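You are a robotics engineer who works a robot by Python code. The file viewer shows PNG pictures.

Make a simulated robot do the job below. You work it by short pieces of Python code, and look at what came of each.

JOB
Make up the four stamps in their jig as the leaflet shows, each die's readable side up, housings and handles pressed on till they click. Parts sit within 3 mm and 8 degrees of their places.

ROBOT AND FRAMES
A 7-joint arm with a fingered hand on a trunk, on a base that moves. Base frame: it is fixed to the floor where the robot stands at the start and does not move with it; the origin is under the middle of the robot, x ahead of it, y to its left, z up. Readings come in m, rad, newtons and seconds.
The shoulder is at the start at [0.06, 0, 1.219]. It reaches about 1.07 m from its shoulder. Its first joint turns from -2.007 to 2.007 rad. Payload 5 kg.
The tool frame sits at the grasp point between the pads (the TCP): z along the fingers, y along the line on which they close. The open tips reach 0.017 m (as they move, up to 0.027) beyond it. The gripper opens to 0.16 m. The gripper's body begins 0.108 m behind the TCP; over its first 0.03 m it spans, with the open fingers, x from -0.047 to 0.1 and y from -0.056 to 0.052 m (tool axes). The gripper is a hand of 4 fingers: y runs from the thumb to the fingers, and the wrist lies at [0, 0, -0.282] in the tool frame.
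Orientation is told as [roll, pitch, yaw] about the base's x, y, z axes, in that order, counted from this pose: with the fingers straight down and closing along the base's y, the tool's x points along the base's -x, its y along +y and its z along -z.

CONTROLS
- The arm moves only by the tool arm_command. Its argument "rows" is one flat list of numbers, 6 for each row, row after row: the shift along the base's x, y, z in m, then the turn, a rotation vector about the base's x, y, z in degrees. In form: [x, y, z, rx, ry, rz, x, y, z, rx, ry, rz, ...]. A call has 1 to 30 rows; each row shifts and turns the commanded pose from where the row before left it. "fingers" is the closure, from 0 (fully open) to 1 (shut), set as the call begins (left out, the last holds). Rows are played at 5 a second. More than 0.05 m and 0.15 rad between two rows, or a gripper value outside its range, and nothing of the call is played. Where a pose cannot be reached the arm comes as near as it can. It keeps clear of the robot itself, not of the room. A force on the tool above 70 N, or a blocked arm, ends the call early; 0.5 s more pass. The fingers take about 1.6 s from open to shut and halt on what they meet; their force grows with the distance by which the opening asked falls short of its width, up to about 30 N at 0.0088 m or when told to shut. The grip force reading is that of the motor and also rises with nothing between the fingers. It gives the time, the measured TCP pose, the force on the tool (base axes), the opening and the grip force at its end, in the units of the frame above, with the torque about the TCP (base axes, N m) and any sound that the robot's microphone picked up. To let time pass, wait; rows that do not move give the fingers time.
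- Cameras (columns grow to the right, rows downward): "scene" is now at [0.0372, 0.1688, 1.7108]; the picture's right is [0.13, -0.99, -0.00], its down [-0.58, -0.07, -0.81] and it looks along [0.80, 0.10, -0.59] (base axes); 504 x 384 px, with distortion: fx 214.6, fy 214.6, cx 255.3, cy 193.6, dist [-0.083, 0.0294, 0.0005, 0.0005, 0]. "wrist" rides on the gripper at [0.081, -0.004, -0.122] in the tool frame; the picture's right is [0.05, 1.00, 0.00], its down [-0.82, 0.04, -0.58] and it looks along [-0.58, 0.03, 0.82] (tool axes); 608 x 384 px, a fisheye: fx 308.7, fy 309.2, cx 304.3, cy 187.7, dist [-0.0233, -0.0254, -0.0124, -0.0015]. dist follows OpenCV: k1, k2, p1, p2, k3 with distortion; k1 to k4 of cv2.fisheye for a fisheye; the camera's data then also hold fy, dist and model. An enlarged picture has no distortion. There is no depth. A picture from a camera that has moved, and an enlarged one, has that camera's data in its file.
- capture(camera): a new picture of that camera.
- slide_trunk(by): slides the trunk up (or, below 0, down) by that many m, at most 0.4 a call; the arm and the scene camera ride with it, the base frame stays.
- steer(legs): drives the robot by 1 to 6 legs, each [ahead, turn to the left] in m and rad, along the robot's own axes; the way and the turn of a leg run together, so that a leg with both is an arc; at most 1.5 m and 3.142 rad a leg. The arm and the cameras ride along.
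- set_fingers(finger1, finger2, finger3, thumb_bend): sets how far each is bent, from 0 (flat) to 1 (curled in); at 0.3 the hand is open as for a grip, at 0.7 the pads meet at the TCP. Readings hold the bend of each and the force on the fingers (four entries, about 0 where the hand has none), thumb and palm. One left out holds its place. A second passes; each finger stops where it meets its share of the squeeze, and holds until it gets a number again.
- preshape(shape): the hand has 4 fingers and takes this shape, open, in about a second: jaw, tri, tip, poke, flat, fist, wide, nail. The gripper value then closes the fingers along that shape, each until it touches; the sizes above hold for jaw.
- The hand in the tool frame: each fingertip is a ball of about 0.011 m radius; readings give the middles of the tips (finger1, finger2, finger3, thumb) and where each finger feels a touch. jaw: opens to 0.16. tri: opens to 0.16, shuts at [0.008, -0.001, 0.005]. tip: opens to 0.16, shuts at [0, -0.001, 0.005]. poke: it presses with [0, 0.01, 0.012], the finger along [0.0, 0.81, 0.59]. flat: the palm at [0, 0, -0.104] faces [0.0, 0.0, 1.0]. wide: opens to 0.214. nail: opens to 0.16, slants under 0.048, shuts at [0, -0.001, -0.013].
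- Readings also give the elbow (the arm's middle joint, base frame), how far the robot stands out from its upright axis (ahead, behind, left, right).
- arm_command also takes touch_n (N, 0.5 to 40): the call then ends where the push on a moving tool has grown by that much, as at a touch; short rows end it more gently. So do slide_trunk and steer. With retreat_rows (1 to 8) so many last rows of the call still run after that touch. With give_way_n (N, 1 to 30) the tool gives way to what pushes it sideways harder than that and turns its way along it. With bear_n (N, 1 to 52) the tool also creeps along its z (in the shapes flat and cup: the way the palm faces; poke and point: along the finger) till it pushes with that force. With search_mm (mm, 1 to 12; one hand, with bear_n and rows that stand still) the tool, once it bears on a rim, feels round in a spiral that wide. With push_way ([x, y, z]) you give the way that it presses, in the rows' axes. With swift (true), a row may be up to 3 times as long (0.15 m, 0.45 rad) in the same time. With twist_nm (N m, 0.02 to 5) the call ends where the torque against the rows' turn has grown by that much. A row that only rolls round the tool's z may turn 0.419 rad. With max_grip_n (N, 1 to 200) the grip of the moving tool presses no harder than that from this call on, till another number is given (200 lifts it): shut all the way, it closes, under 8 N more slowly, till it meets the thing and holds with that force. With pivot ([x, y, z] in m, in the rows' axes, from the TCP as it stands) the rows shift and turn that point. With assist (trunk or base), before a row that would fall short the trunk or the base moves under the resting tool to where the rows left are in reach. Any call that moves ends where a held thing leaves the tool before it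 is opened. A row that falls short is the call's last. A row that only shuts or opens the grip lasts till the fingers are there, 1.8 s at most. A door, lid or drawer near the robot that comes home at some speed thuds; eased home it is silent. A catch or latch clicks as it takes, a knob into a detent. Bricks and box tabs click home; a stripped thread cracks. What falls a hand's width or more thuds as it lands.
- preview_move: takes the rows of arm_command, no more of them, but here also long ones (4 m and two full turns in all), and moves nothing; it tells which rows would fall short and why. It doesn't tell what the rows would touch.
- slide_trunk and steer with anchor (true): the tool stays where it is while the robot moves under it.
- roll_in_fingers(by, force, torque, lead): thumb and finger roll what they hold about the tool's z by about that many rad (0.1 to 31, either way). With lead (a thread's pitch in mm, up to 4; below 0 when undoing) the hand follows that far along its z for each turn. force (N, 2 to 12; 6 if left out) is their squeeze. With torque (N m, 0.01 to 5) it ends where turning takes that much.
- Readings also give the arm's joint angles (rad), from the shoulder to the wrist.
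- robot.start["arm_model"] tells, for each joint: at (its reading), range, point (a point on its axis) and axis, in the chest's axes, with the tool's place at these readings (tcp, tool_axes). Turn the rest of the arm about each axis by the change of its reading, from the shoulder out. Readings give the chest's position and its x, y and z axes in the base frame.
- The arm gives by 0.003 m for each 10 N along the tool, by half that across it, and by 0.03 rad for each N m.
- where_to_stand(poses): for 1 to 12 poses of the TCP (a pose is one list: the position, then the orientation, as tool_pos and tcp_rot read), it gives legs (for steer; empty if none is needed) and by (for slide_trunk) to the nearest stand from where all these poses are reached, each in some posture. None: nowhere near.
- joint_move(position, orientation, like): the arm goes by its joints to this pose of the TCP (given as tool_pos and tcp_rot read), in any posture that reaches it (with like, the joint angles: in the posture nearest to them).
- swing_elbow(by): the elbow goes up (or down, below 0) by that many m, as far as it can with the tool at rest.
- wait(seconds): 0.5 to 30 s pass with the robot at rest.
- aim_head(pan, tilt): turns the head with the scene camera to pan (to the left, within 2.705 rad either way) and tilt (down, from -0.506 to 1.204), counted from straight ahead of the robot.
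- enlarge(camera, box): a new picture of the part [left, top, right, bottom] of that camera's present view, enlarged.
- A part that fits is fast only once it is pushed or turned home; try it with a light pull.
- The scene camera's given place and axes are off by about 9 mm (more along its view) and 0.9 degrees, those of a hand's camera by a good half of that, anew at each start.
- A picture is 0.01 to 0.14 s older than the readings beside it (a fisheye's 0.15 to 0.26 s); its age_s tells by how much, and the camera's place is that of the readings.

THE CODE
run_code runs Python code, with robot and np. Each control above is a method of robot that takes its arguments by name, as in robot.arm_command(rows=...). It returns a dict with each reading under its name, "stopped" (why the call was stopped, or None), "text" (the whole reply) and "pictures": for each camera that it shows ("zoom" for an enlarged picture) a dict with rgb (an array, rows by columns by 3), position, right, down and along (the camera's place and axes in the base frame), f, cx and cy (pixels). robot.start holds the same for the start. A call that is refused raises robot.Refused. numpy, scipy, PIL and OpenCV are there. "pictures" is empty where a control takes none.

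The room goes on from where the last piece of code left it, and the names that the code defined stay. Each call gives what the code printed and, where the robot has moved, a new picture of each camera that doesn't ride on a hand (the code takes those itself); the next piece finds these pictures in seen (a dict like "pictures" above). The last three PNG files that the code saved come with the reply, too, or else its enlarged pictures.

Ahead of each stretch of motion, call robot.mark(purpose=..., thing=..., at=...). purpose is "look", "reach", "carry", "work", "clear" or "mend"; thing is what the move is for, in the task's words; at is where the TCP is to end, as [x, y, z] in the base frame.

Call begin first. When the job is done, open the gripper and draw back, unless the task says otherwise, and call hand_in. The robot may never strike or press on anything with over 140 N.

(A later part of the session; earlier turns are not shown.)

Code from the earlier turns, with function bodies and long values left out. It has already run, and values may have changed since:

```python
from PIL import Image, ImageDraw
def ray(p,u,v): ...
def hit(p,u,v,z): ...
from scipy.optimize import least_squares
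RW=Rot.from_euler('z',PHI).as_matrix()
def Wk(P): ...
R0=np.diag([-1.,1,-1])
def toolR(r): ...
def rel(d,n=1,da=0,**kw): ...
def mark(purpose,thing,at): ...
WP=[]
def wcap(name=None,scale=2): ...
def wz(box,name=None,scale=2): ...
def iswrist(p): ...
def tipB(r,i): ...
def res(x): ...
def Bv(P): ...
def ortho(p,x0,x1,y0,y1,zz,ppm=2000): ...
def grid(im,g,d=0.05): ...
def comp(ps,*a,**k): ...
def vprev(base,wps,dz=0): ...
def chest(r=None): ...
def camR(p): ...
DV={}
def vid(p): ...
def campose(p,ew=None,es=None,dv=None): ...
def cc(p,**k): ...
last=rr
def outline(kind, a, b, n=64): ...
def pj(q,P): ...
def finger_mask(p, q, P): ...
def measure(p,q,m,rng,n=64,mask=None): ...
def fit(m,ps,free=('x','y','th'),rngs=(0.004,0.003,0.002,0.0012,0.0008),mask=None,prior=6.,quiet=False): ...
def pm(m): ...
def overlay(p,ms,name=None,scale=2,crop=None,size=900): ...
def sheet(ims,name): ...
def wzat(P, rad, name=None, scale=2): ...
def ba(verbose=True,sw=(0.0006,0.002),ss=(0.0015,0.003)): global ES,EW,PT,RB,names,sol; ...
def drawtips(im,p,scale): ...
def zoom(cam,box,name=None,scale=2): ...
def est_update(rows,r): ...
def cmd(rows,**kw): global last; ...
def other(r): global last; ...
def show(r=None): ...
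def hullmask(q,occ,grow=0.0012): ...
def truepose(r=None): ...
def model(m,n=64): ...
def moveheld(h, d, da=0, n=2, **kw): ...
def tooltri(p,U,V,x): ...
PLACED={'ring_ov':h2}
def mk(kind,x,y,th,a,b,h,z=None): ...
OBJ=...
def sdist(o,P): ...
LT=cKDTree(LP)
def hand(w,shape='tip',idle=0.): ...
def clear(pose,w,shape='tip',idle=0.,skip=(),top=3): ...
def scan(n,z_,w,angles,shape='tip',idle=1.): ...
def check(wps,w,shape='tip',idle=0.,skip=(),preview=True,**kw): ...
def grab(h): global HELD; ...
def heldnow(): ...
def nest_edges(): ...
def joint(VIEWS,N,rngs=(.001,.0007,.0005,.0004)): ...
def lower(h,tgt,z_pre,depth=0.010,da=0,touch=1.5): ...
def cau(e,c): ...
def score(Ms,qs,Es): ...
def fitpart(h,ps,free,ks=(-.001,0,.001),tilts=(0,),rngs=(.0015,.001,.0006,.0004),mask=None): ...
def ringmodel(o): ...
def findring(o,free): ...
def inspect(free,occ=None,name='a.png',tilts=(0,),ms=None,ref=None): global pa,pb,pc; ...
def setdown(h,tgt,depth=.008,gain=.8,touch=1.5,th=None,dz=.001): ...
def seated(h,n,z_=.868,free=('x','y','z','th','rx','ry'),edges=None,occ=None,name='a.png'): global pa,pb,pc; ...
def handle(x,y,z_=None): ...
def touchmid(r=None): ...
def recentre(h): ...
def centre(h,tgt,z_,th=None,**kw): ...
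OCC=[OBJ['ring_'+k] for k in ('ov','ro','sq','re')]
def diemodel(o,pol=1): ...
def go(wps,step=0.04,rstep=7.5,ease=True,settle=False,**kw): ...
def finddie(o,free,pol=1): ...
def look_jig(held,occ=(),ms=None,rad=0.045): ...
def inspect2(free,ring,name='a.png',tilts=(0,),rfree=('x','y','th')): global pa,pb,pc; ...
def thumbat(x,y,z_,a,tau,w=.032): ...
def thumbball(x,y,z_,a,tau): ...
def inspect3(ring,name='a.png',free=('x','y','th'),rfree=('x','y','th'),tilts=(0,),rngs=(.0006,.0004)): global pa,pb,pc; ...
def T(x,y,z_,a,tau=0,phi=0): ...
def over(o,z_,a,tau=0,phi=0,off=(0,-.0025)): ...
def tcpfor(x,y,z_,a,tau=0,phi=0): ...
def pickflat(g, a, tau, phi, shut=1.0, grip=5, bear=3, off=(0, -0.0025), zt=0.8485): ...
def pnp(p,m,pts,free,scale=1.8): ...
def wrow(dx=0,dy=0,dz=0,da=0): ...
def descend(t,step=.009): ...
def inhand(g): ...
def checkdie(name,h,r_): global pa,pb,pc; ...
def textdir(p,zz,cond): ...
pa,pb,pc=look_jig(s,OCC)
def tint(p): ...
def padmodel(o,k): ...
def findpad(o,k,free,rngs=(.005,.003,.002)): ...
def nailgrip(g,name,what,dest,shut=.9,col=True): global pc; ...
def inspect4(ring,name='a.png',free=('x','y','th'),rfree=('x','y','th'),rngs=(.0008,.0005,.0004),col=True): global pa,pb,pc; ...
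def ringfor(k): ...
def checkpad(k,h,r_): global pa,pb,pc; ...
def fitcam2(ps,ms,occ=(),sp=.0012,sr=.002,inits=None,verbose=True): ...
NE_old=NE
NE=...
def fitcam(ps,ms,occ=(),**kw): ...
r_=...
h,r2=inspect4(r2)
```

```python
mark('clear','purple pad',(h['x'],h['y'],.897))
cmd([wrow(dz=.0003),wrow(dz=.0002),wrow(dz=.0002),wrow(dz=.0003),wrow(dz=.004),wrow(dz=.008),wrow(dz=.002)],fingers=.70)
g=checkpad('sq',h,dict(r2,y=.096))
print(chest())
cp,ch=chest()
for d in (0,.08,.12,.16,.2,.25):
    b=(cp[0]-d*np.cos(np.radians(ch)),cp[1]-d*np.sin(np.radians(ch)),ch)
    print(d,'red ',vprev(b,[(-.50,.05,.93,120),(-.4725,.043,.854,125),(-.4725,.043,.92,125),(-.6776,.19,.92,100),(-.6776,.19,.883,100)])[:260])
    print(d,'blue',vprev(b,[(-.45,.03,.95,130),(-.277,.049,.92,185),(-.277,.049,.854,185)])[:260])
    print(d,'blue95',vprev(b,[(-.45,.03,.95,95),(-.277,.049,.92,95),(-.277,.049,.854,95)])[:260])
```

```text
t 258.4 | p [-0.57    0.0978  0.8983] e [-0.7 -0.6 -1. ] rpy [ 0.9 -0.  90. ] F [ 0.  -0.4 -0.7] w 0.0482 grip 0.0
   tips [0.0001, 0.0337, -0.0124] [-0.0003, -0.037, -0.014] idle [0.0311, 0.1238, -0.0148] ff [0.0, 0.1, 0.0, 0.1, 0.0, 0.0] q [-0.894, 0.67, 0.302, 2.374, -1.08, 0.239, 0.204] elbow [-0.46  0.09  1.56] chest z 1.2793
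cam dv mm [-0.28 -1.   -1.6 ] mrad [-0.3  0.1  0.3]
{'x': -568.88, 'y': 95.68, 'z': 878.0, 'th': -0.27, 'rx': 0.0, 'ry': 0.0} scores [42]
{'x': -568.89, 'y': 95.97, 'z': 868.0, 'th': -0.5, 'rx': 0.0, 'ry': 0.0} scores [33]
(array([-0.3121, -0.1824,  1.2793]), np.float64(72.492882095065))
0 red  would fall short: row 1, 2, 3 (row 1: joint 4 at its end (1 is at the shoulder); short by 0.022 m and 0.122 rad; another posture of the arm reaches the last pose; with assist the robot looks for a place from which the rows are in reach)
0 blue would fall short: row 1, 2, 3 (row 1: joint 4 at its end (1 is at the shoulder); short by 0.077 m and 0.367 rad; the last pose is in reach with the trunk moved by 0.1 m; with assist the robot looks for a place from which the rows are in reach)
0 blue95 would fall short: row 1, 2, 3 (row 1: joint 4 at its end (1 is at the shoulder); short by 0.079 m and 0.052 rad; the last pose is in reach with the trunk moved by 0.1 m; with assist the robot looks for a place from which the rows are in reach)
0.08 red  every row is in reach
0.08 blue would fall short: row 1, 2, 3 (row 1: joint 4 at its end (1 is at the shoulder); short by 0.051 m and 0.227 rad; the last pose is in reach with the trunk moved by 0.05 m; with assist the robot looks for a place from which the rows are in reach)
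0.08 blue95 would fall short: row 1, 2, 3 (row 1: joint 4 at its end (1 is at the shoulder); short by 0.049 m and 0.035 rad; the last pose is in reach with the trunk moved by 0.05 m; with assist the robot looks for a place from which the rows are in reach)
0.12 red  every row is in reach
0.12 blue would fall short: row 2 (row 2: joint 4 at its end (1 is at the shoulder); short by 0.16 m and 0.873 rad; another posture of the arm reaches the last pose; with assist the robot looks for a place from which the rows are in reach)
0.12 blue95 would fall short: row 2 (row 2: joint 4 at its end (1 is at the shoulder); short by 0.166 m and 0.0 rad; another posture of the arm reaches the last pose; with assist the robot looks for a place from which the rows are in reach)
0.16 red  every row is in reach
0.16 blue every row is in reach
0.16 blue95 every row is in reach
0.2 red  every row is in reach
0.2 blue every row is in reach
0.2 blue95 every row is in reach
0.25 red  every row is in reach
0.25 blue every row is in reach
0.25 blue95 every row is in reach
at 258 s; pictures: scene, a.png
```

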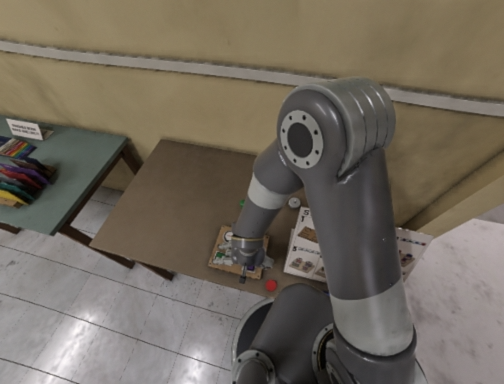

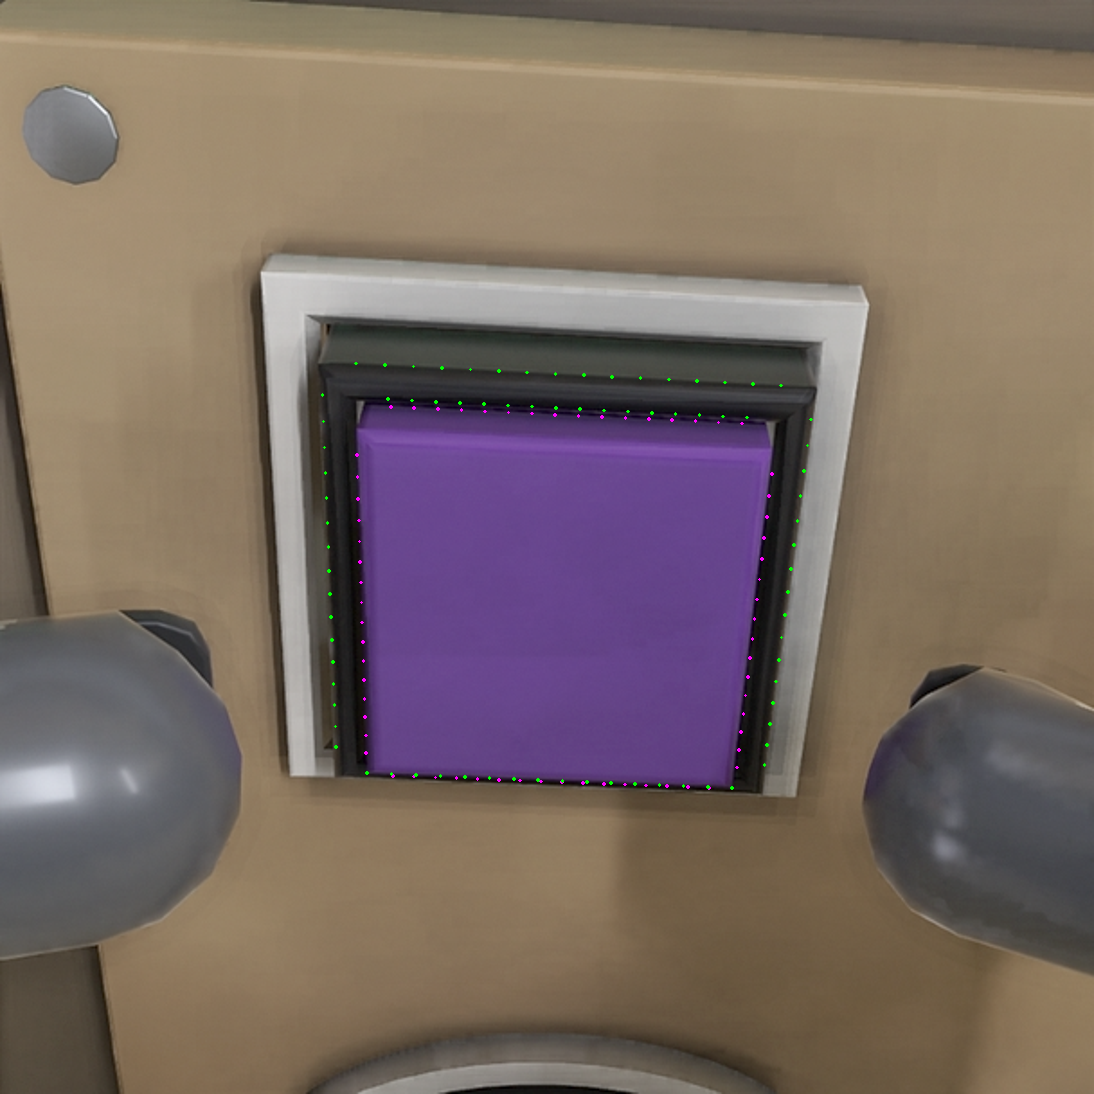

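```python
def short(t): 
    return 'OK' if t.startswith('every') else t.split(';')[0].replace('would fall short: ','')+';'+t.split(';')[1]
for dz in (.1,):
  for d in (0,.04,.07,.10,.13):
    b=(cp[0]-d*np.cos(np.radians(ch)),cp[1]-d*np.sin(np.radians(ch)),ch); print('--',dz,d)
    print('red ',short(vprev(b,[(-.55,.08,.91,100),(-.50,.05,.91,120),(-.4725,.043,.854,125),(-.4725,.043,.91,125),(-.6776,.19,.92,100),(-.6776,.19,.883,100)],dz)))
    print('blue',short(vprev(b,[(-.55,.08,.91,110),(-.45,.04,.90,130),(-.36,.035,.89,160),(-.277,.049,.885,185),(-.277,.049,.854,185)],dz)))
    print('blue95',short(vprev(b,[(-.55,.08,.91,95),(-.45,.04,.90,95),(-.36,.035,.89,95),(-.277,.049,.885,95),(-.277,.049,.854,95)],dz)))
    print('redh',short(vprev(b,[(-.55,.08,.94,110),(-.45,.04,.93,130),(-.36,.035,.93,160),(-.277,.04,.93,160),(-.18,.04,.93,160),(-.085,.04,.93,160),(-.085,.04,.885,160)],dz)))
    print('far',short(vprev(b,[(-.58,.3,.95,60),(-.45,.45,.95,30),(-.341,.548,.92,14),(-.341,.548,.872,14),(-.2194,.584,.95,60),(-.2194,.584,.885,60)],dz)))
```

```text
-- 0.1 0
red  row 4 (row 4: the arm would meet the robot's body; short by 0.034 m and 0.0 rad
blue row 2, 3, 4, 5 (row 2: the arm would meet the robot's body; short by 0.05 m and 0.175 rad
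blue95 row 2, 3, 4, 5 (row 2: the arm would meet the robot's body; short by 0.05 m and 0.0 rad
redh row 2, 3, 4, 5, 6, 7 (row 2: the arm would meet the robot's body; short by 0.05 m and 0.175 rad
far OK
-- 0.1 0.04
red  OK
blue row 3, 4 (row 3: joint 4 at its end (1 is at the shoulder); short by 0.012 m and 0.07 rad
blue95 row 3, 4 (row 3: joint 4 at its end (1 is at the shoulder); short by 0.033 m and 0.0 rad
redh row 3, 4, 5, 6, 7 (row 3: joint 4 at its end (1 is at the shoulder); short by 0.086 m and 0.489 rad
far OK
-- 0.1 0.07
red  OK
blue OK
blue95 OK
redh row 3, 4, 5 (row 3: joint 4 at its end (1 is at the shoulder); short by 0.034 m and 0.209 rad
far row 5, 6 (row 5: the arm is stretched; short by 0.038 m and 0.209 rad
-- 0.1 0.1
red  OK
blue OK
blue95 OK
redh OK
far row 4, 5, 6 (row 4: the arm is stretched; short by 0.045 m and 0.0 rad
-- 0.1 0.13
red  OK
blue OK
blue95 OK
redh OK
far row 3, 4, 5, 6 (row 3: the arm is stretched; short by 0.045 m and 0.087 rad
at 258 s; pictures: scene
```

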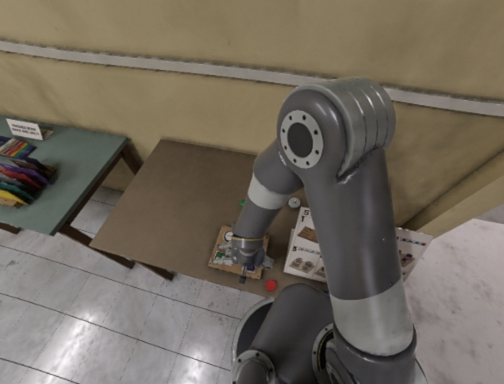

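```python
o=OBJ['pad_ro']; a=124
mark('reach','red pad',over(o,.854,a))
other(robot.steer(legs=[[-.20,0]],anchor=True)); print(chest())
wps=[T(-.545,.082,.91,100,.8),T(-.495,.053,.903,118,.8),over(o,.883,a,.8)]
check(wps,.048,'nail',0.,skip=('pad_ro',),step=.03)
print(clear(over(o,.854,a,.8),.048,'nail',0,skip=('pad_ro',)),clear(over(o,.854,a,.8),.032,'nail',.6,skip=('pad_ro',)))
```

```text
t 262.9 | p [-0.5701  0.0976  0.898 ] e [-0.3 -1.  -1. ] rpy [ 0.9 -0.  90. ] F [-0.3 -0.8 -0.1] w 0.0482 grip 0.0
   tips [0.0001, 0.0337, -0.0124] [-0.0003, -0.037, -0.014] idle [0.0311, 0.1238, -0.0148] ff [0.1, 0.0, 0.0, 0.0, 0.2, 0.0] q [-0.344, 0.831, 0.497, 2.04, -0.977, 0.548, -0.545] elbow [-0.38 -0.01  1.51] chest z 1.2793
(array([-0.3742, -0.3768,  1.2793]), np.float64(72.37134065145102))
6 rows; [('top_sq', (17.4, 'thumb', [-0.57, 0.098, 0.898, 89.967])), ('ring_sq', (20.2, 'finger', [-0.57, 0.098, 0.898, 89.967])), ('top_re', (20.4, 'idle', [-0.568, 0.096, 0.9, 90.863])), ('ring_re', (24.3, 'idle', [-0.57, 0.098, 0.898, 89.967]))]
every row is in reach
[(18.6, 'leaf', 'thumb'), (23.1, 'jig', 'finger'), (48.3, 'top_sq', 'idle')] [(22.2, 'leaf', 'thumb'), (22.6, 'jig', 'finger'), (44.1, 'nest_sq', 'idle')]
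at 263 s; pictures: scene
```

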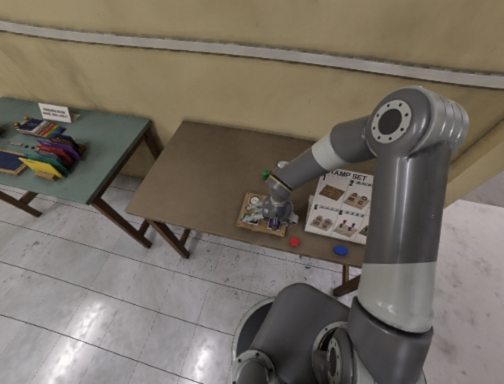

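```python
go(wps,step=.03,settle=True)
wcap('w.png')
g,p=findpad(dict(o,a=.0403,h=.0081),'ro',['x','y','z'])
```

```text
t 264.6 | p [-0.4748  0.0413  0.8828] e [-0.7 -1.1 -0.6] rpy [  0.8   0.  124. ] F [-0.6 -0.5  0.5] w 0.0482 grip 0.0
   tips [0.0001, 0.0337, -0.0124] [-0.0003, -0.037, -0.014] idle [0.0311, 0.1238, -0.0148] ff [0.0, 0.0, 0.0, 0.0, 0.0, 0.0] q [-0.204, 0.775, 0.438, 2.283, -1.23, 0.372, -0.922] elbow [-0.34 -0.03  1.53] chest z 1.2793
   >> mean force: [0.16, 0.0, -0.7]
{'x': -471.43, 'y': 47.92, 'z': 850.39, 'th': 0.0, 'rx': 0.0, 'ry': 0.0} scores [48, 48, 48]
at 265 s; pictures: scene, w.png, a.png
```

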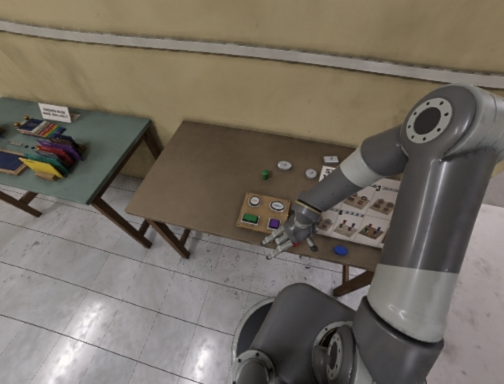

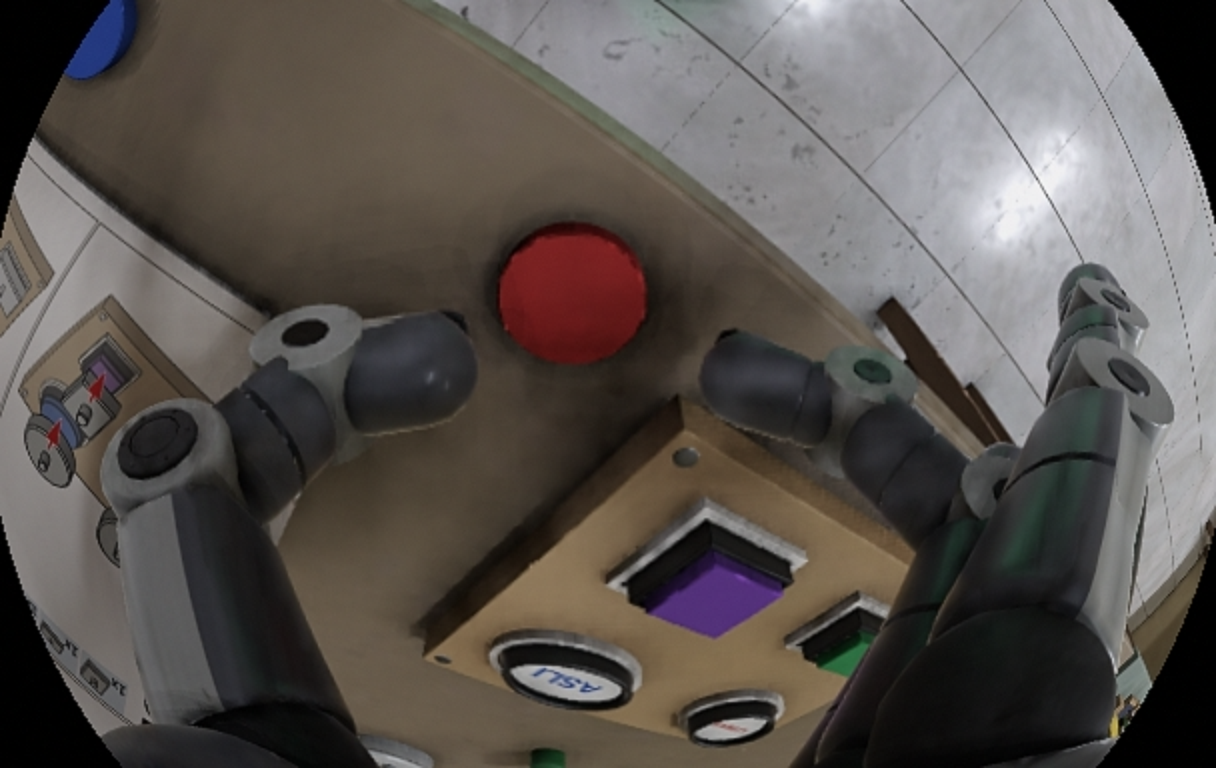

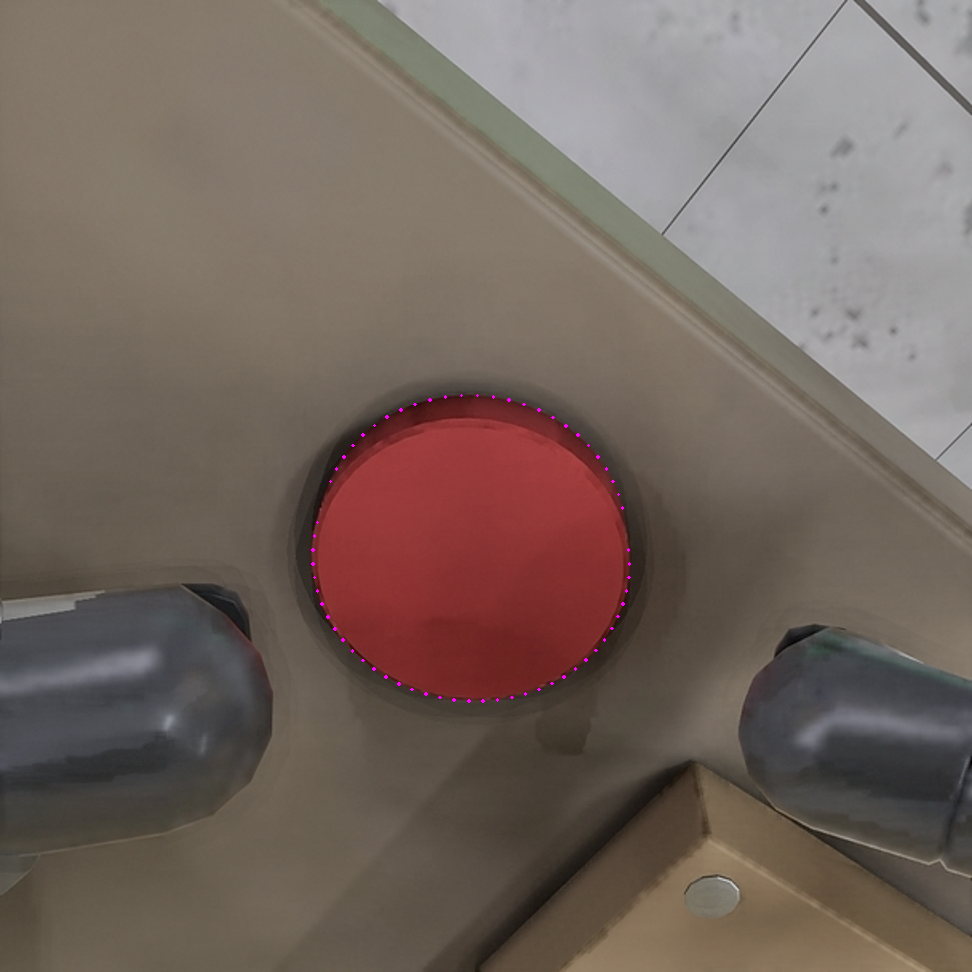

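```python
q=cc(WP[-1])
for uv in [(37,132),(140,232),(255,328)]: print(np.round(Wk(hit(q,uv[0]/2,uv[1]/2,.851)),4))
pbl=tint(wzat((-.285,.049,.854),.045)); mb=fit(padmodel(dict(OBJ['pad_ov'],a=.0563,b=.0363,h=.0081),'ov'),[pbl],['x','y','th'],rngs=(.006,.004,.002,.001)); overlay(pbl,[mb],'b.png',scale=1.5)
t=over(g,.8537,124,.8,0,off=(0,-.0015)); print(clear(t,.048,'nail',0,skip=('pad_ro',)))
descend(t)
g2,p=findpad(dict(g),'ro',['x','y','z'],rngs=(.002,)); o_=inhand(g2)
n=PLACED['ring_ro']
if abs(o_[2]+3.4)<1.0 and abs(o_[0])<1.5:
    h=nailgrip(g2,'pad_ro','red pad',(n['x'],n['y'],.882),shut=.9)
```

```text
[-0.2511  0.1045  0.851 ]
[-0.337   0.1112  0.851 ]
[-0.3933  0.1185  0.851 ]
{'x': -274.02, 'y': 52.84, 'th': 1.73, 'a': 56.3, 'b': 36.3, 'h': 8.1, 'z': 850.0, 'rx': 0.0, 'ry': 0.0, 'n': 51, 'med': 0.12}
[(14.5, 'leaf', 'thumb'), (19.4, 'jig', 'finger'), (43.7, 'nest_sq', 'idle')]
t 266.1 | p [-0.4725  0.0466  0.8535] e [ 0.7 -2.1 -0.7] rpy [  0.8   0.  124. ] F [ 0.  -0.1 -0.4] w 0.0482 grip 0.1
   tips [0.0001, 0.0337, -0.0124] [-0.0003, -0.037, -0.014] idle [0.0311, 0.1238, -0.0148] ff [0.1, 0.0, 0.0, 0.0, 0.0, 0.0] q [-0.267, 0.841, 0.356, 2.244, -1.293, 0.312, -0.834] elbow [-0.36 -0.01  1.51] chest z 1.2793
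   >> mean force: [-0.17, 0.47, -0.09]
{'x': -472.04, 'y': 48.02, 'z': 850.99, 'th': 0.0, 'rx': 0.0, 'ry': 0.0} scores [51, 51, 51]
part in hand [ 0.9195 -1.222  -2.5207] turn -123.95606327535167
t 267.2 | p [-0.4725  0.0463  0.8535] e [ 0.  -1.7 -0.1] rpy [  0.8   0.  123.9] F [ 0.3 -1.2  3. ] w 0.0315 grip 5.3
   tips [-0.0007, 0.0262, -0.0124] [0.0002, -0.0292, -0.0136] idle [0.0305, 0.1152, -0.0066] ff [0.1, 3.8, 1.4, 0.1, 3.7, 0.0] q [-0.264, 0.84, 0.358, 2.244, -1.292, 0.311, -0.838] elbow [-0.35 -0.    1.51] chest z 1.2794
   >> mean force: [-0.12, 0.13, 1.16]
   >> touch: [-, [0.0003, 0.0189, -0.0028], [-0.0295, 0.1111, 0.0047], [-0.0013, -0.021, -0.0032]]
t 268.2 | p [-0.4724  0.046   0.8535] e [ 0.4 -1.3 -0.1] rpy [  0.8  -0.  123.9] F [-0.9 -1.   3.4] w 0.1365 grip 4.7
   tips [-0.0007, 0.0262, -0.0124] [0.0002, -0.0292, -0.0136] idle [0.0299, 0.1187, -0.01] ff [0.0, 5.3, 0.0, 0.1, 3.9, 0.0] q [-0.262, 0.84, 0.358, 2.244, -1.292, 0.309, -0.838] elbow [-0.35 -0.    1.51] chest z 1.2793
   >> mean force: [0.78, 0.91, 3.37]
   >> touch: [-, [0.0005, 0.0187, -0.003], -, [-0.0008, -0.0211, -0.0028]]
in hand [ 1.4269 -1.4698 -2.4736] [   0.4469   -0.6719 -123.9158]
t 269.5 | p [-0.4724  0.0459  0.8776] e [ 0.1 -0.8  0.4] rpy [  0.8  -0.  123.9] F [-0.2  0.2 -0.1] w 0.1369 grip 3.5
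   tips [-0.0007, 0.0262, -0.0124] [0.0002, -0.0292, -0.0136] idle [0.0302, 0.1198, -0.0103] ff [0.1, 3.5, 0.0, 0.0, 3.5, 0.0] q [-0.199, 0.789, 0.433, 2.267, -1.227, 0.37, -0.935] elbow [-0.34 -0.02  1.53] chest z 1.2793
   >> touch: [-, [0.0009, 0.0188, -0.0031], -, [-0.0009, -0.0208, -0.0032]]
{'x': -471.58, 'y': 47.77, 'z': 873.26, 'th': -0.02, 'rx': 0.0, 'ry': 0.01} scores [43, 43, 43]
part in hand [ 1.0675 -1.7955 -4.2705] turn -123.91318329396837
at 269 s; pictures: scene, b.png, a.png
```

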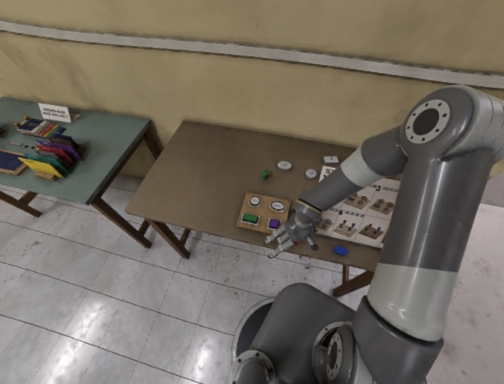

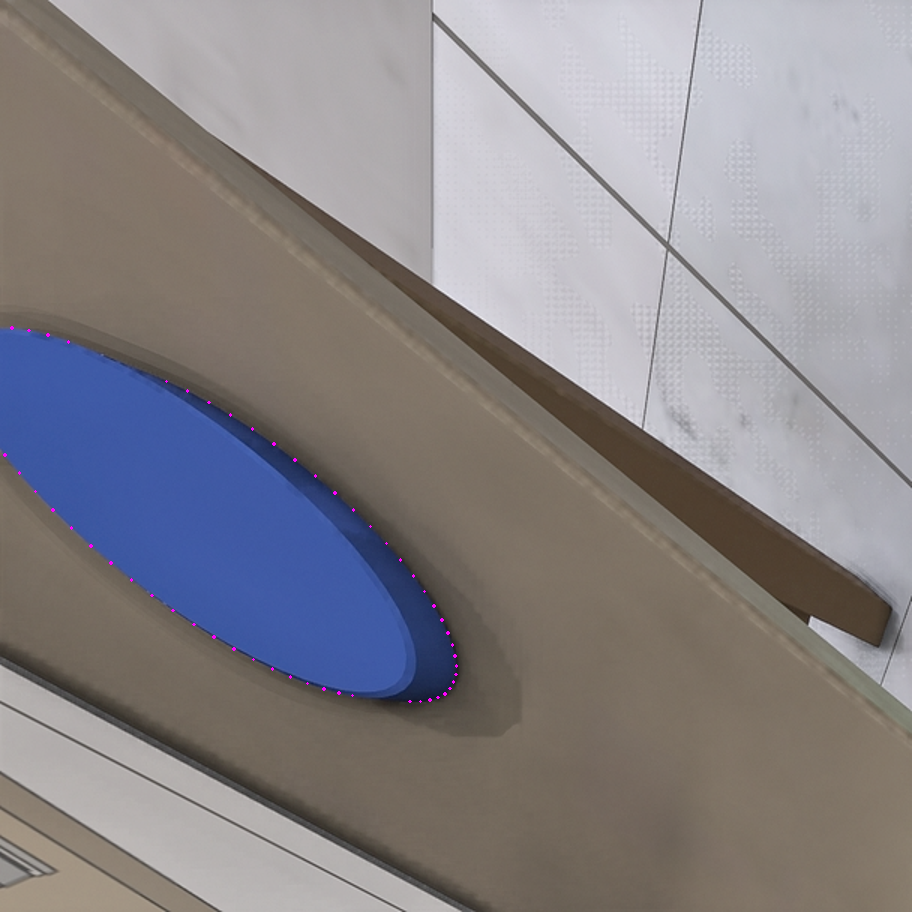

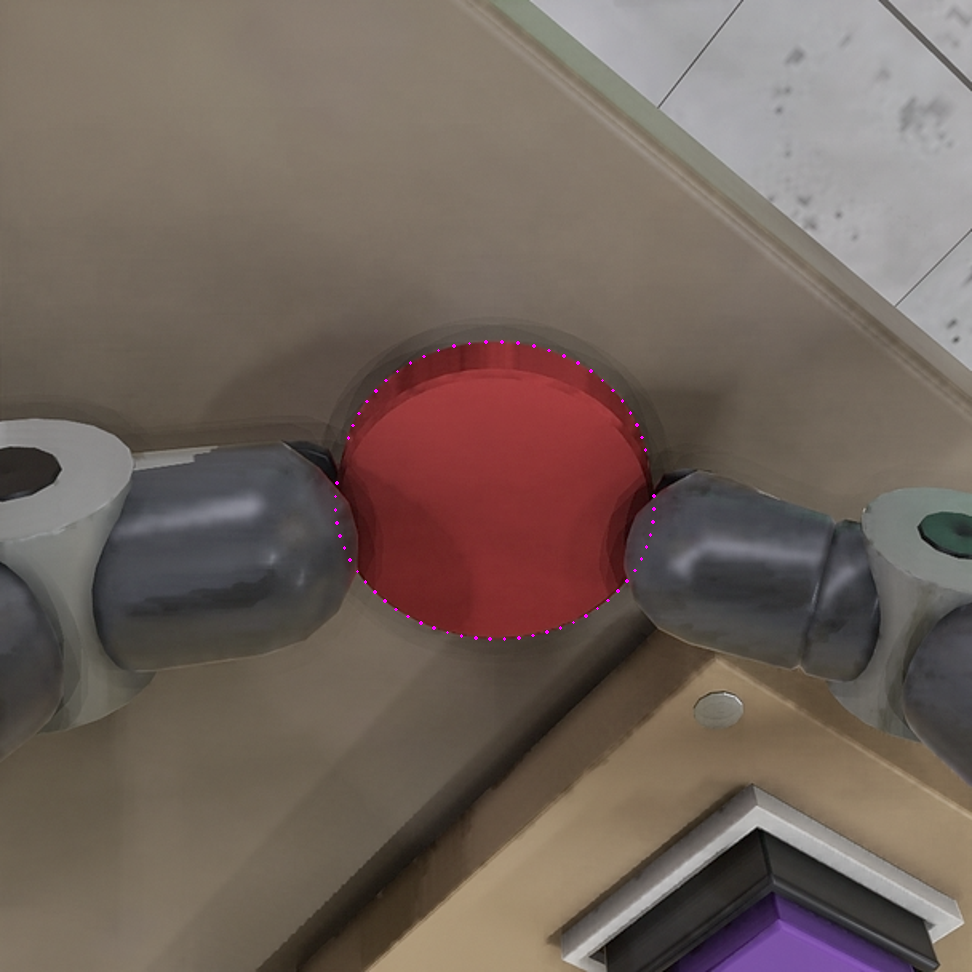

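```python
h=fitpart(dict(h,z=h['z']+.0008),[pc],['x','y'],ks=(0,),rngs=(.001,.0006,.0004)); grab(h); p0=truepose()[0]
OBJ['pad_ov'].update(x=mb['x'],y=mb['y'],th=mb['th'])
wps=[T(p0[0]-.012,p0[1]+.006,.905,124,.8),T(-.56,.11,.918,124,.8),T(-.66,.178,.908,124,.8),tcpfor(n['x'],n['y'],.888,124,.8)]
check(wps,.032,'nail',.4,step=.035,rstep=7)
go(wps,step=.035,rstep=7,settle=True)
if last['finger forces'][1]>.5: h,r_=inspect4(ringfor('ro'),free=('x','y'),rfree=('x','y'))
```

```text
{'x': -471.35, 'y': 47.43, 'z': 874.06, 'th': -0.02, 'rx': 0.0, 'ry': 0.01} scores [32]
in hand [ 0.6559 -1.7878 -3.4704] [   0.4469   -0.6719 -123.9158]
10 rows; [('ring_ro', (10.3, 'finger', [-0.679, 0.189, 0.891, 124.0])), ('nest_ro', (18.4, 'finger', [-0.679, 0.189, 0.891, 124.0])), ('jig', (23.4, 'finger', [-0.679, 0.189, 0.891, 124.0])), ('top_re', (26.6, 'idle', [-0.638, 0.164, 0.912, 124.0]))]
every row is in reach
t 272.0 | p [-0.6788  0.1888  0.8916] e [-0.8 -0.2  0.2] rpy [  0.8  -0.  124. ] F [ 0.3  0.6 -0.3] w 0.1369 grip 2.9
   tips [-0.0007, 0.0262, -0.0124] [0.0002, -0.0292, -0.0136] idle [0.0302, 0.1198, -0.0103] ff [0.0, 3.3, 0.0, 0.1, 3.5, 0.1] q [-0.431, 1.082, 0.632, 1.557, -1.051, 0.911, -1.307] elbow [-0.42  0.03  1.43] chest z 1.2791
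   >> mean force: [0.35, 0.08, -0.3]
   >> touch: [-, [0.0013, 0.0187, -0.0026], -, [-0.0011, -0.0206, -0.0035]]
cam dv mm [ 0.16 -1.5  -1.08] mrad [-0.2 -0.2 -2. ]
held {'x': -677.57, 'y': 188.79, 'z': 886.99} -0.06
{'x': -677.31, 'y': 188.56, 'z': 886.99, 'th': -0.06, 'rx': -0.02, 'ry': -0.01} scores [28]
{'x': -677.36, 'y': 190.32, 'z': 868.0, 'th': 84.88, 'rx': 0.0, 'ry': 0.0} scores [21]
at 272 s; pictures: scene, a.png
```

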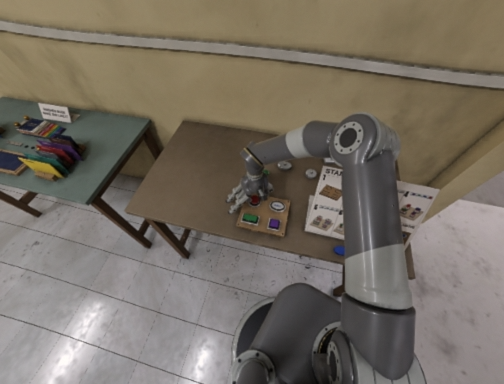

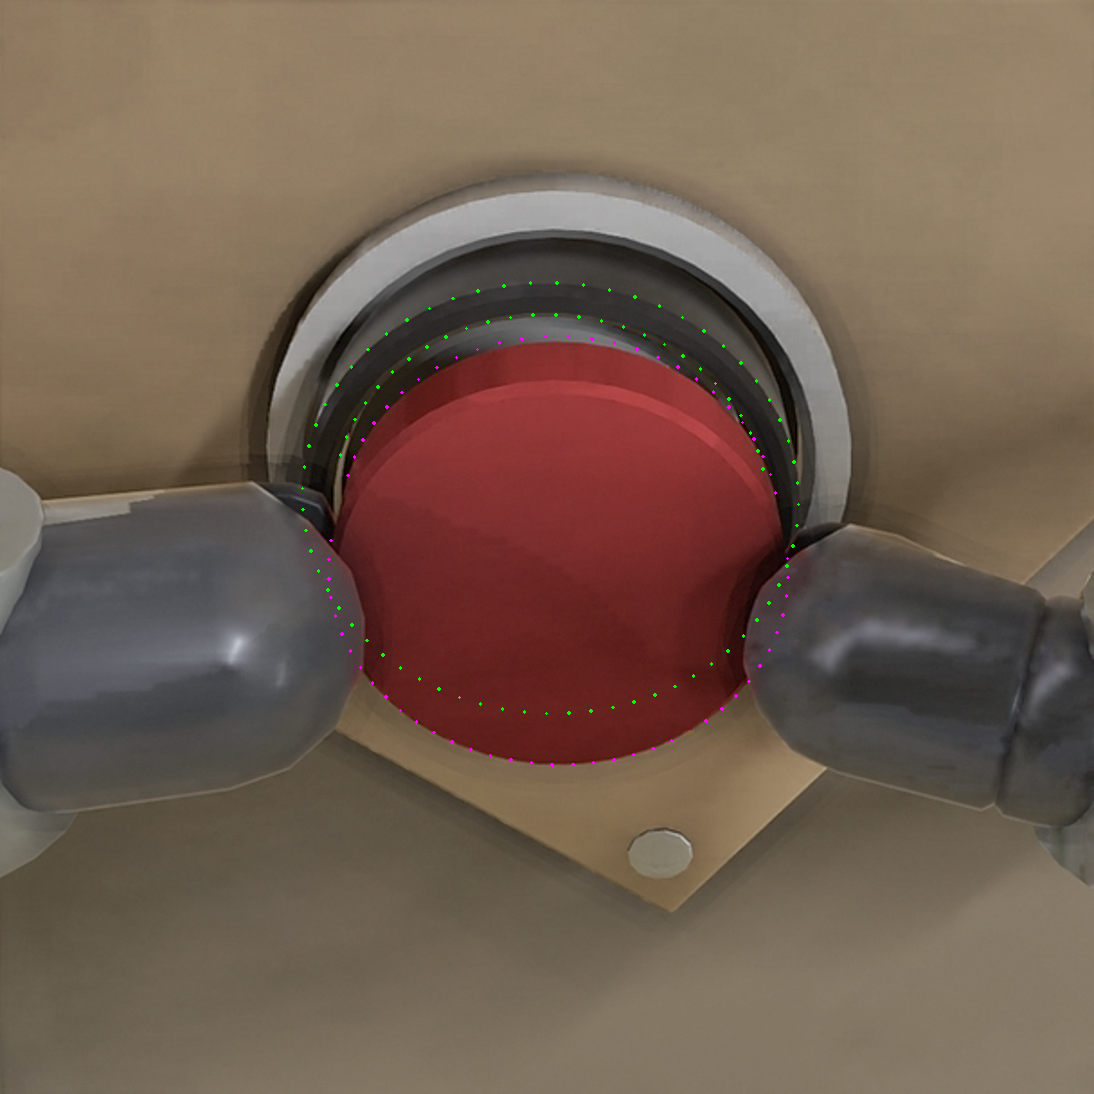

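```python
setdown(h,(r_['x'],r_['y']),depth=.012,gain=.8,touch=2,dz=.0013)
h,r2=inspect4(r_,free=('x','y'),rfree=('x','y'))
```

```text
in hand [ 0.3288 -1.8776 -3.4692] [   0.4469   -0.6719 -123.9158]
t 274.4 | p [-0.6791  0.1895  0.8808] e [-1.  -0.9  1.8] rpy [  0.8  -0.  123.9] F [-0.2 -0.7  1.3] w 0.1369 grip 4.0
   tips [0.0001, 0.0244, -0.0123] [0.0002, -0.0292, -0.0136] idle [0.0302, 0.1198, -0.0103] ff [0.0, 4.1, 0.1, 0.1, 4.0, 0.0] q [-0.438, 1.101, 0.623, 1.545, -1.054, 0.901, -1.302] elbow [-0.42  0.04  1.43] chest z 1.2791
   >> touch: [-, [0.0005, 0.0193, -0.0032], -, [-0.0009, -0.0213, -0.0034]]
   >> stopped in row 9: the force on the tool changed by as much as was asked; the commanded pose now lies on the row's line, as far along as the tool got
cam dv mm [-0.53 -0.89 -0.07] mrad [-0.2 -0.1 -1.1]
held {'x': -678.32, 'y': 189.93, 'z': 877.23} -0.03
{'x': -678.6, 'y': 190.4, 'z': 877.23, 'th': -0.03, 'rx': -0.02, 'ry': 0.0} scores [22]
{'x': -677.7, 'y': 190.32, 'z': 868.0, 'th': 84.88, 'rx': 0.0, 'ry': 0.0} scores [24]
at 274 s; pictures: scene, a.png
```

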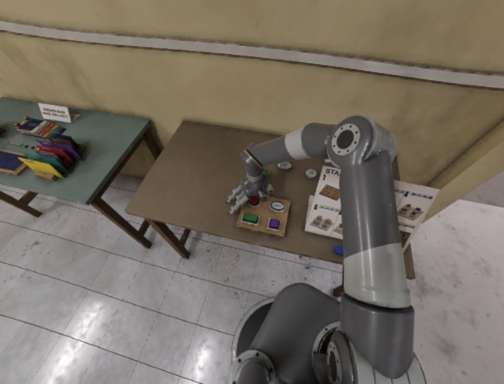

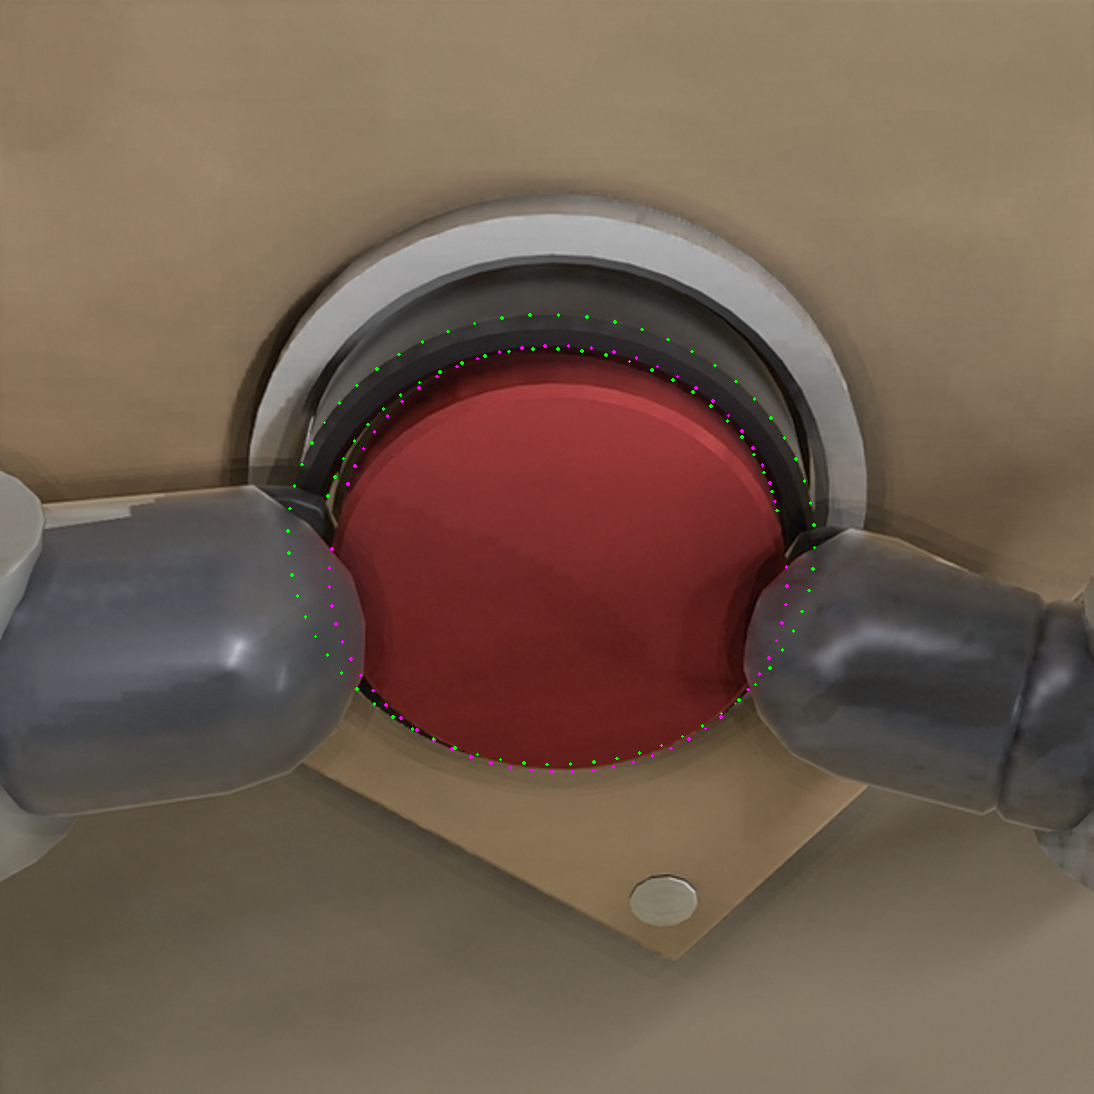

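```python
mark('clear','red pad',(h['x'],h['y'],.895))
cmd([wrow(dz=.0005),wrow(dz=.0002),wrow(dz=.0002),wrow(dz=.0003),wrow(dz=.004),wrow(dz=.008),wrow(dz=.002)],fingers=.725)
g=checkpad('ro',h,r2)
q=cc(pbl)
for z_ in (.851,.853,.855):
    print(z_,[np.round(Wk(hit(q,u/1.5,v/1.5,z_))[:2],4) for u,v in [(2,661),(230,783),(468,912)]])
ps_=zoom('scene',[300,215,370,270]); q=cc(ps_)
im=overlay(ps_,[mb],None,scale=2); D=ImageDraw.Draw(im); L=LT.data; panel=np.abs(L[:,1]-(.101+(L[:,2]-.85)*.58))<.008
for u,v in (pj(q,L[panel&((L[:,2]<.858)|(L[:,0]<-.43))])+.5)*2: D.ellipse([u-1,v-1,u+1,v+1],fill=(0,255,0))
im.save('b.png')
```

```text
t 276.9 | p [-0.6793  0.1902  0.8973] e [-0.7  1.6  2.6] rpy [  0.8  -0.  123.9] F [ 0.1 -0.3 -0.6] w 0.0417 grip 0.0
   tips [0.0, 0.0329, -0.0108] [0.0001, -0.035, -0.0137] idle [0.03, 0.1238, -0.0156] ff [0.0, 0.0, 0.0, 0.0, 0.0, 0.0] q [-0.429, 1.073, 0.635, 1.553, -1.042, 0.923, -1.319] elbow [-0.42  0.03  1.44] chest z 1.2791
cam dv mm [ 0.16 -1.49 -0.71] mrad [-0.  -0.2 -1.1]
{'x': -678.22, 'y': 189.76, 'z': 878.0, 'th': -0.03, 'rx': 0.0, 'ry': 0.0} scores [36]
{'x': -677.69, 'y': 190.32, 'z': 868.0, 'th': 84.88, 'rx': 0.0, 'ry': 0.0} scores [35]
0.851 [array([-0.229 ,  0.1064]), array([-0.2624,  0.1072]), array([-0.3059,  0.1087])]
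0.853 [array([-0.2317,  0.1047]), array([-0.2646,  0.1055]), array([-0.3075,  0.107 ])]
0.855 [array([-0.2343,  0.1031]), array([-0.2668,  0.1039]), array([-0.3091,  0.1053])]
at 277 s; pictures: scene, a.png, b.png
```

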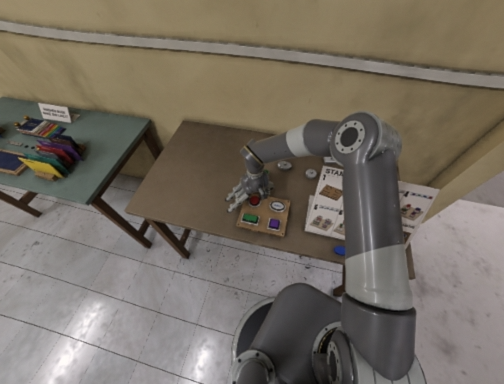

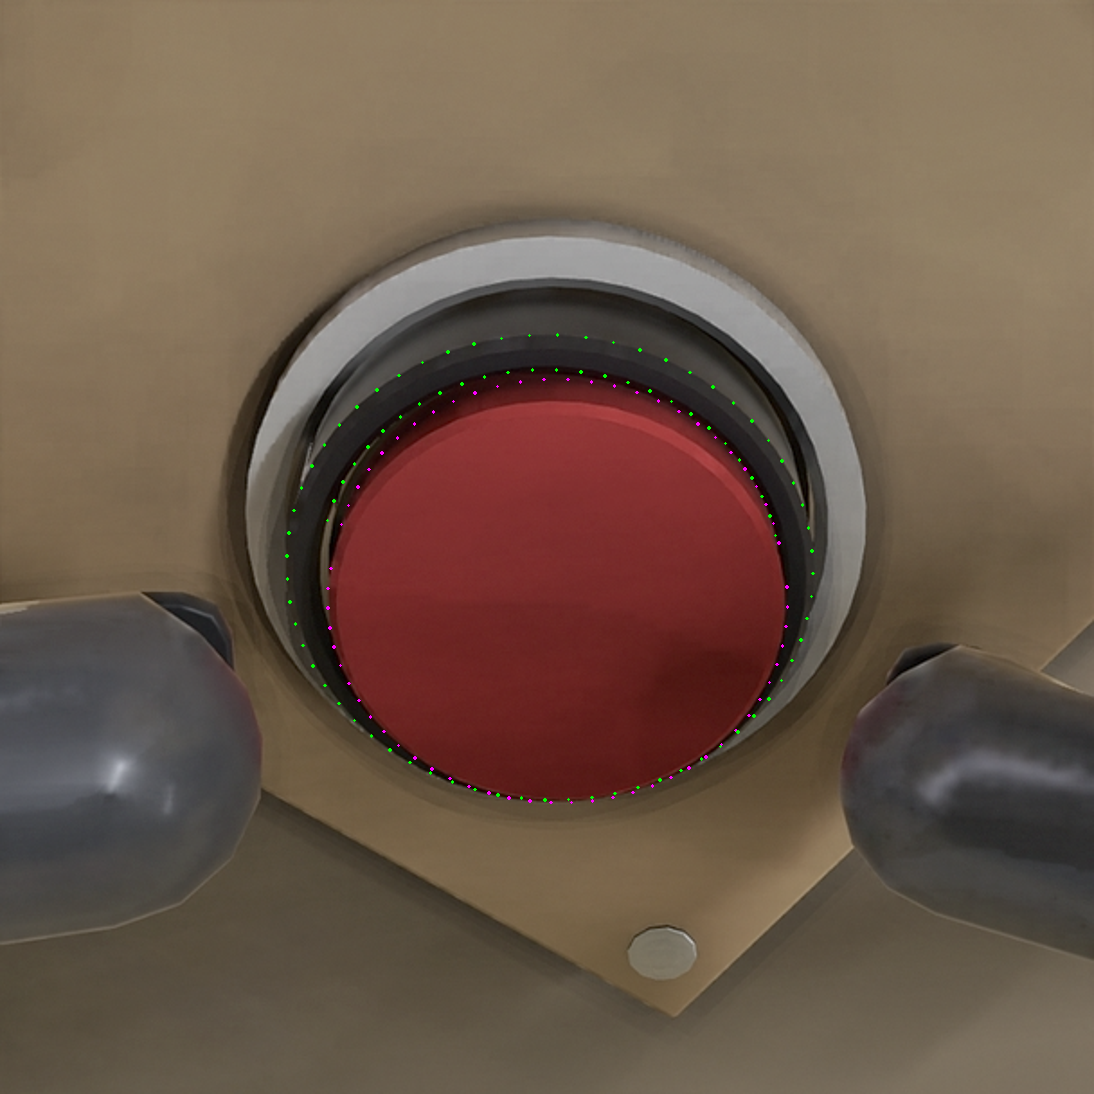

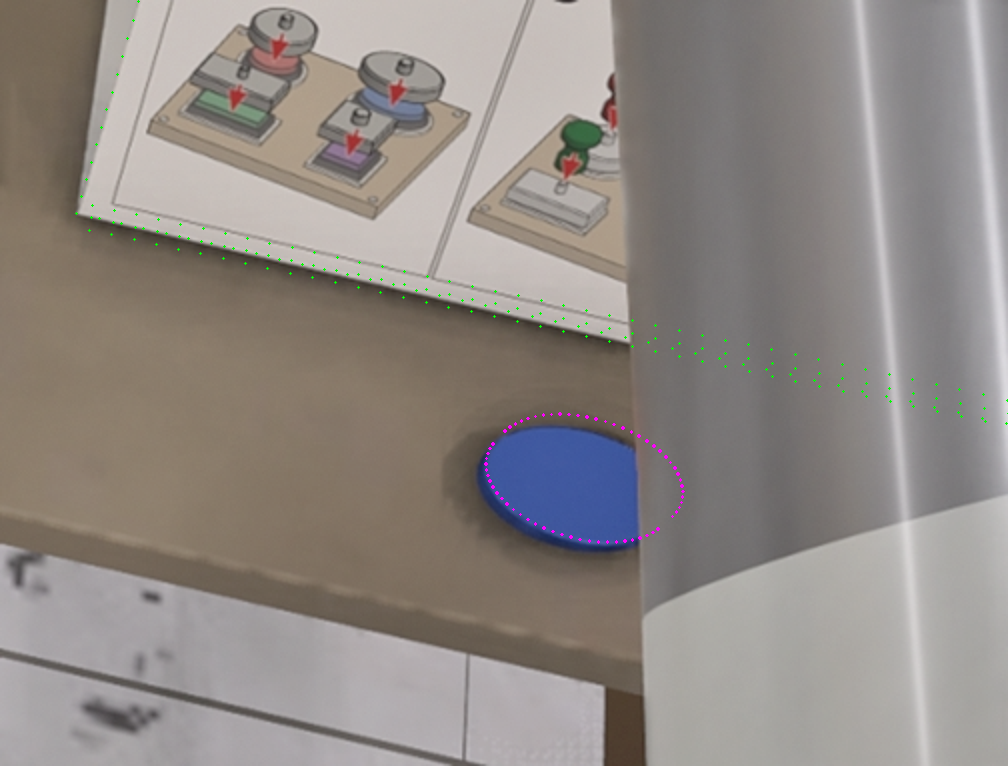

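```python
pt_=wz([40,130,260,290],'a.png',2); q=cc(pt_)
ptc,Rt=truepose()
def toolhit(q,u,v,x):
    o_,d_=ray(q,u,v); o_=Rt.inv().apply(Wk(o_)-ptc); d_=Rt.inv().apply(d_@RW); return o_+d_*(x-o_[0])/d_[0]
print(pt_['rgb'].shape, R0)
im=Image.open('a.png'); D=ImageDraw.Draw(im)
S=hand(.0417,'nail'); 
for s,col in ((S[S[:,4]==1][[0,4,9]],(0,255,0)),):
    for c in s:
        t=np.linspace(0,2*np.pi,50)
        for xx in (0,.011):
            P=np.c_[np.full(50,xx),c[1]+c[3]*np.cos(t),c[2]+c[3]*np.sin(t)]@R0
            for u,v in (pj(q,ptc+Rt.apply(P))+.5)*2: D.ellipse([u-1.5,v-1.5,u+1.5,v+1.5],fill=col if xx else (255,0,255))
im.save('a.png')
```

```text
(608, 608, 3) [[-1.  0.  0.]
 [ 0.  1.  0.]
 [ 0.  0. -1.]]
at 277 s; pictures: a.png
```

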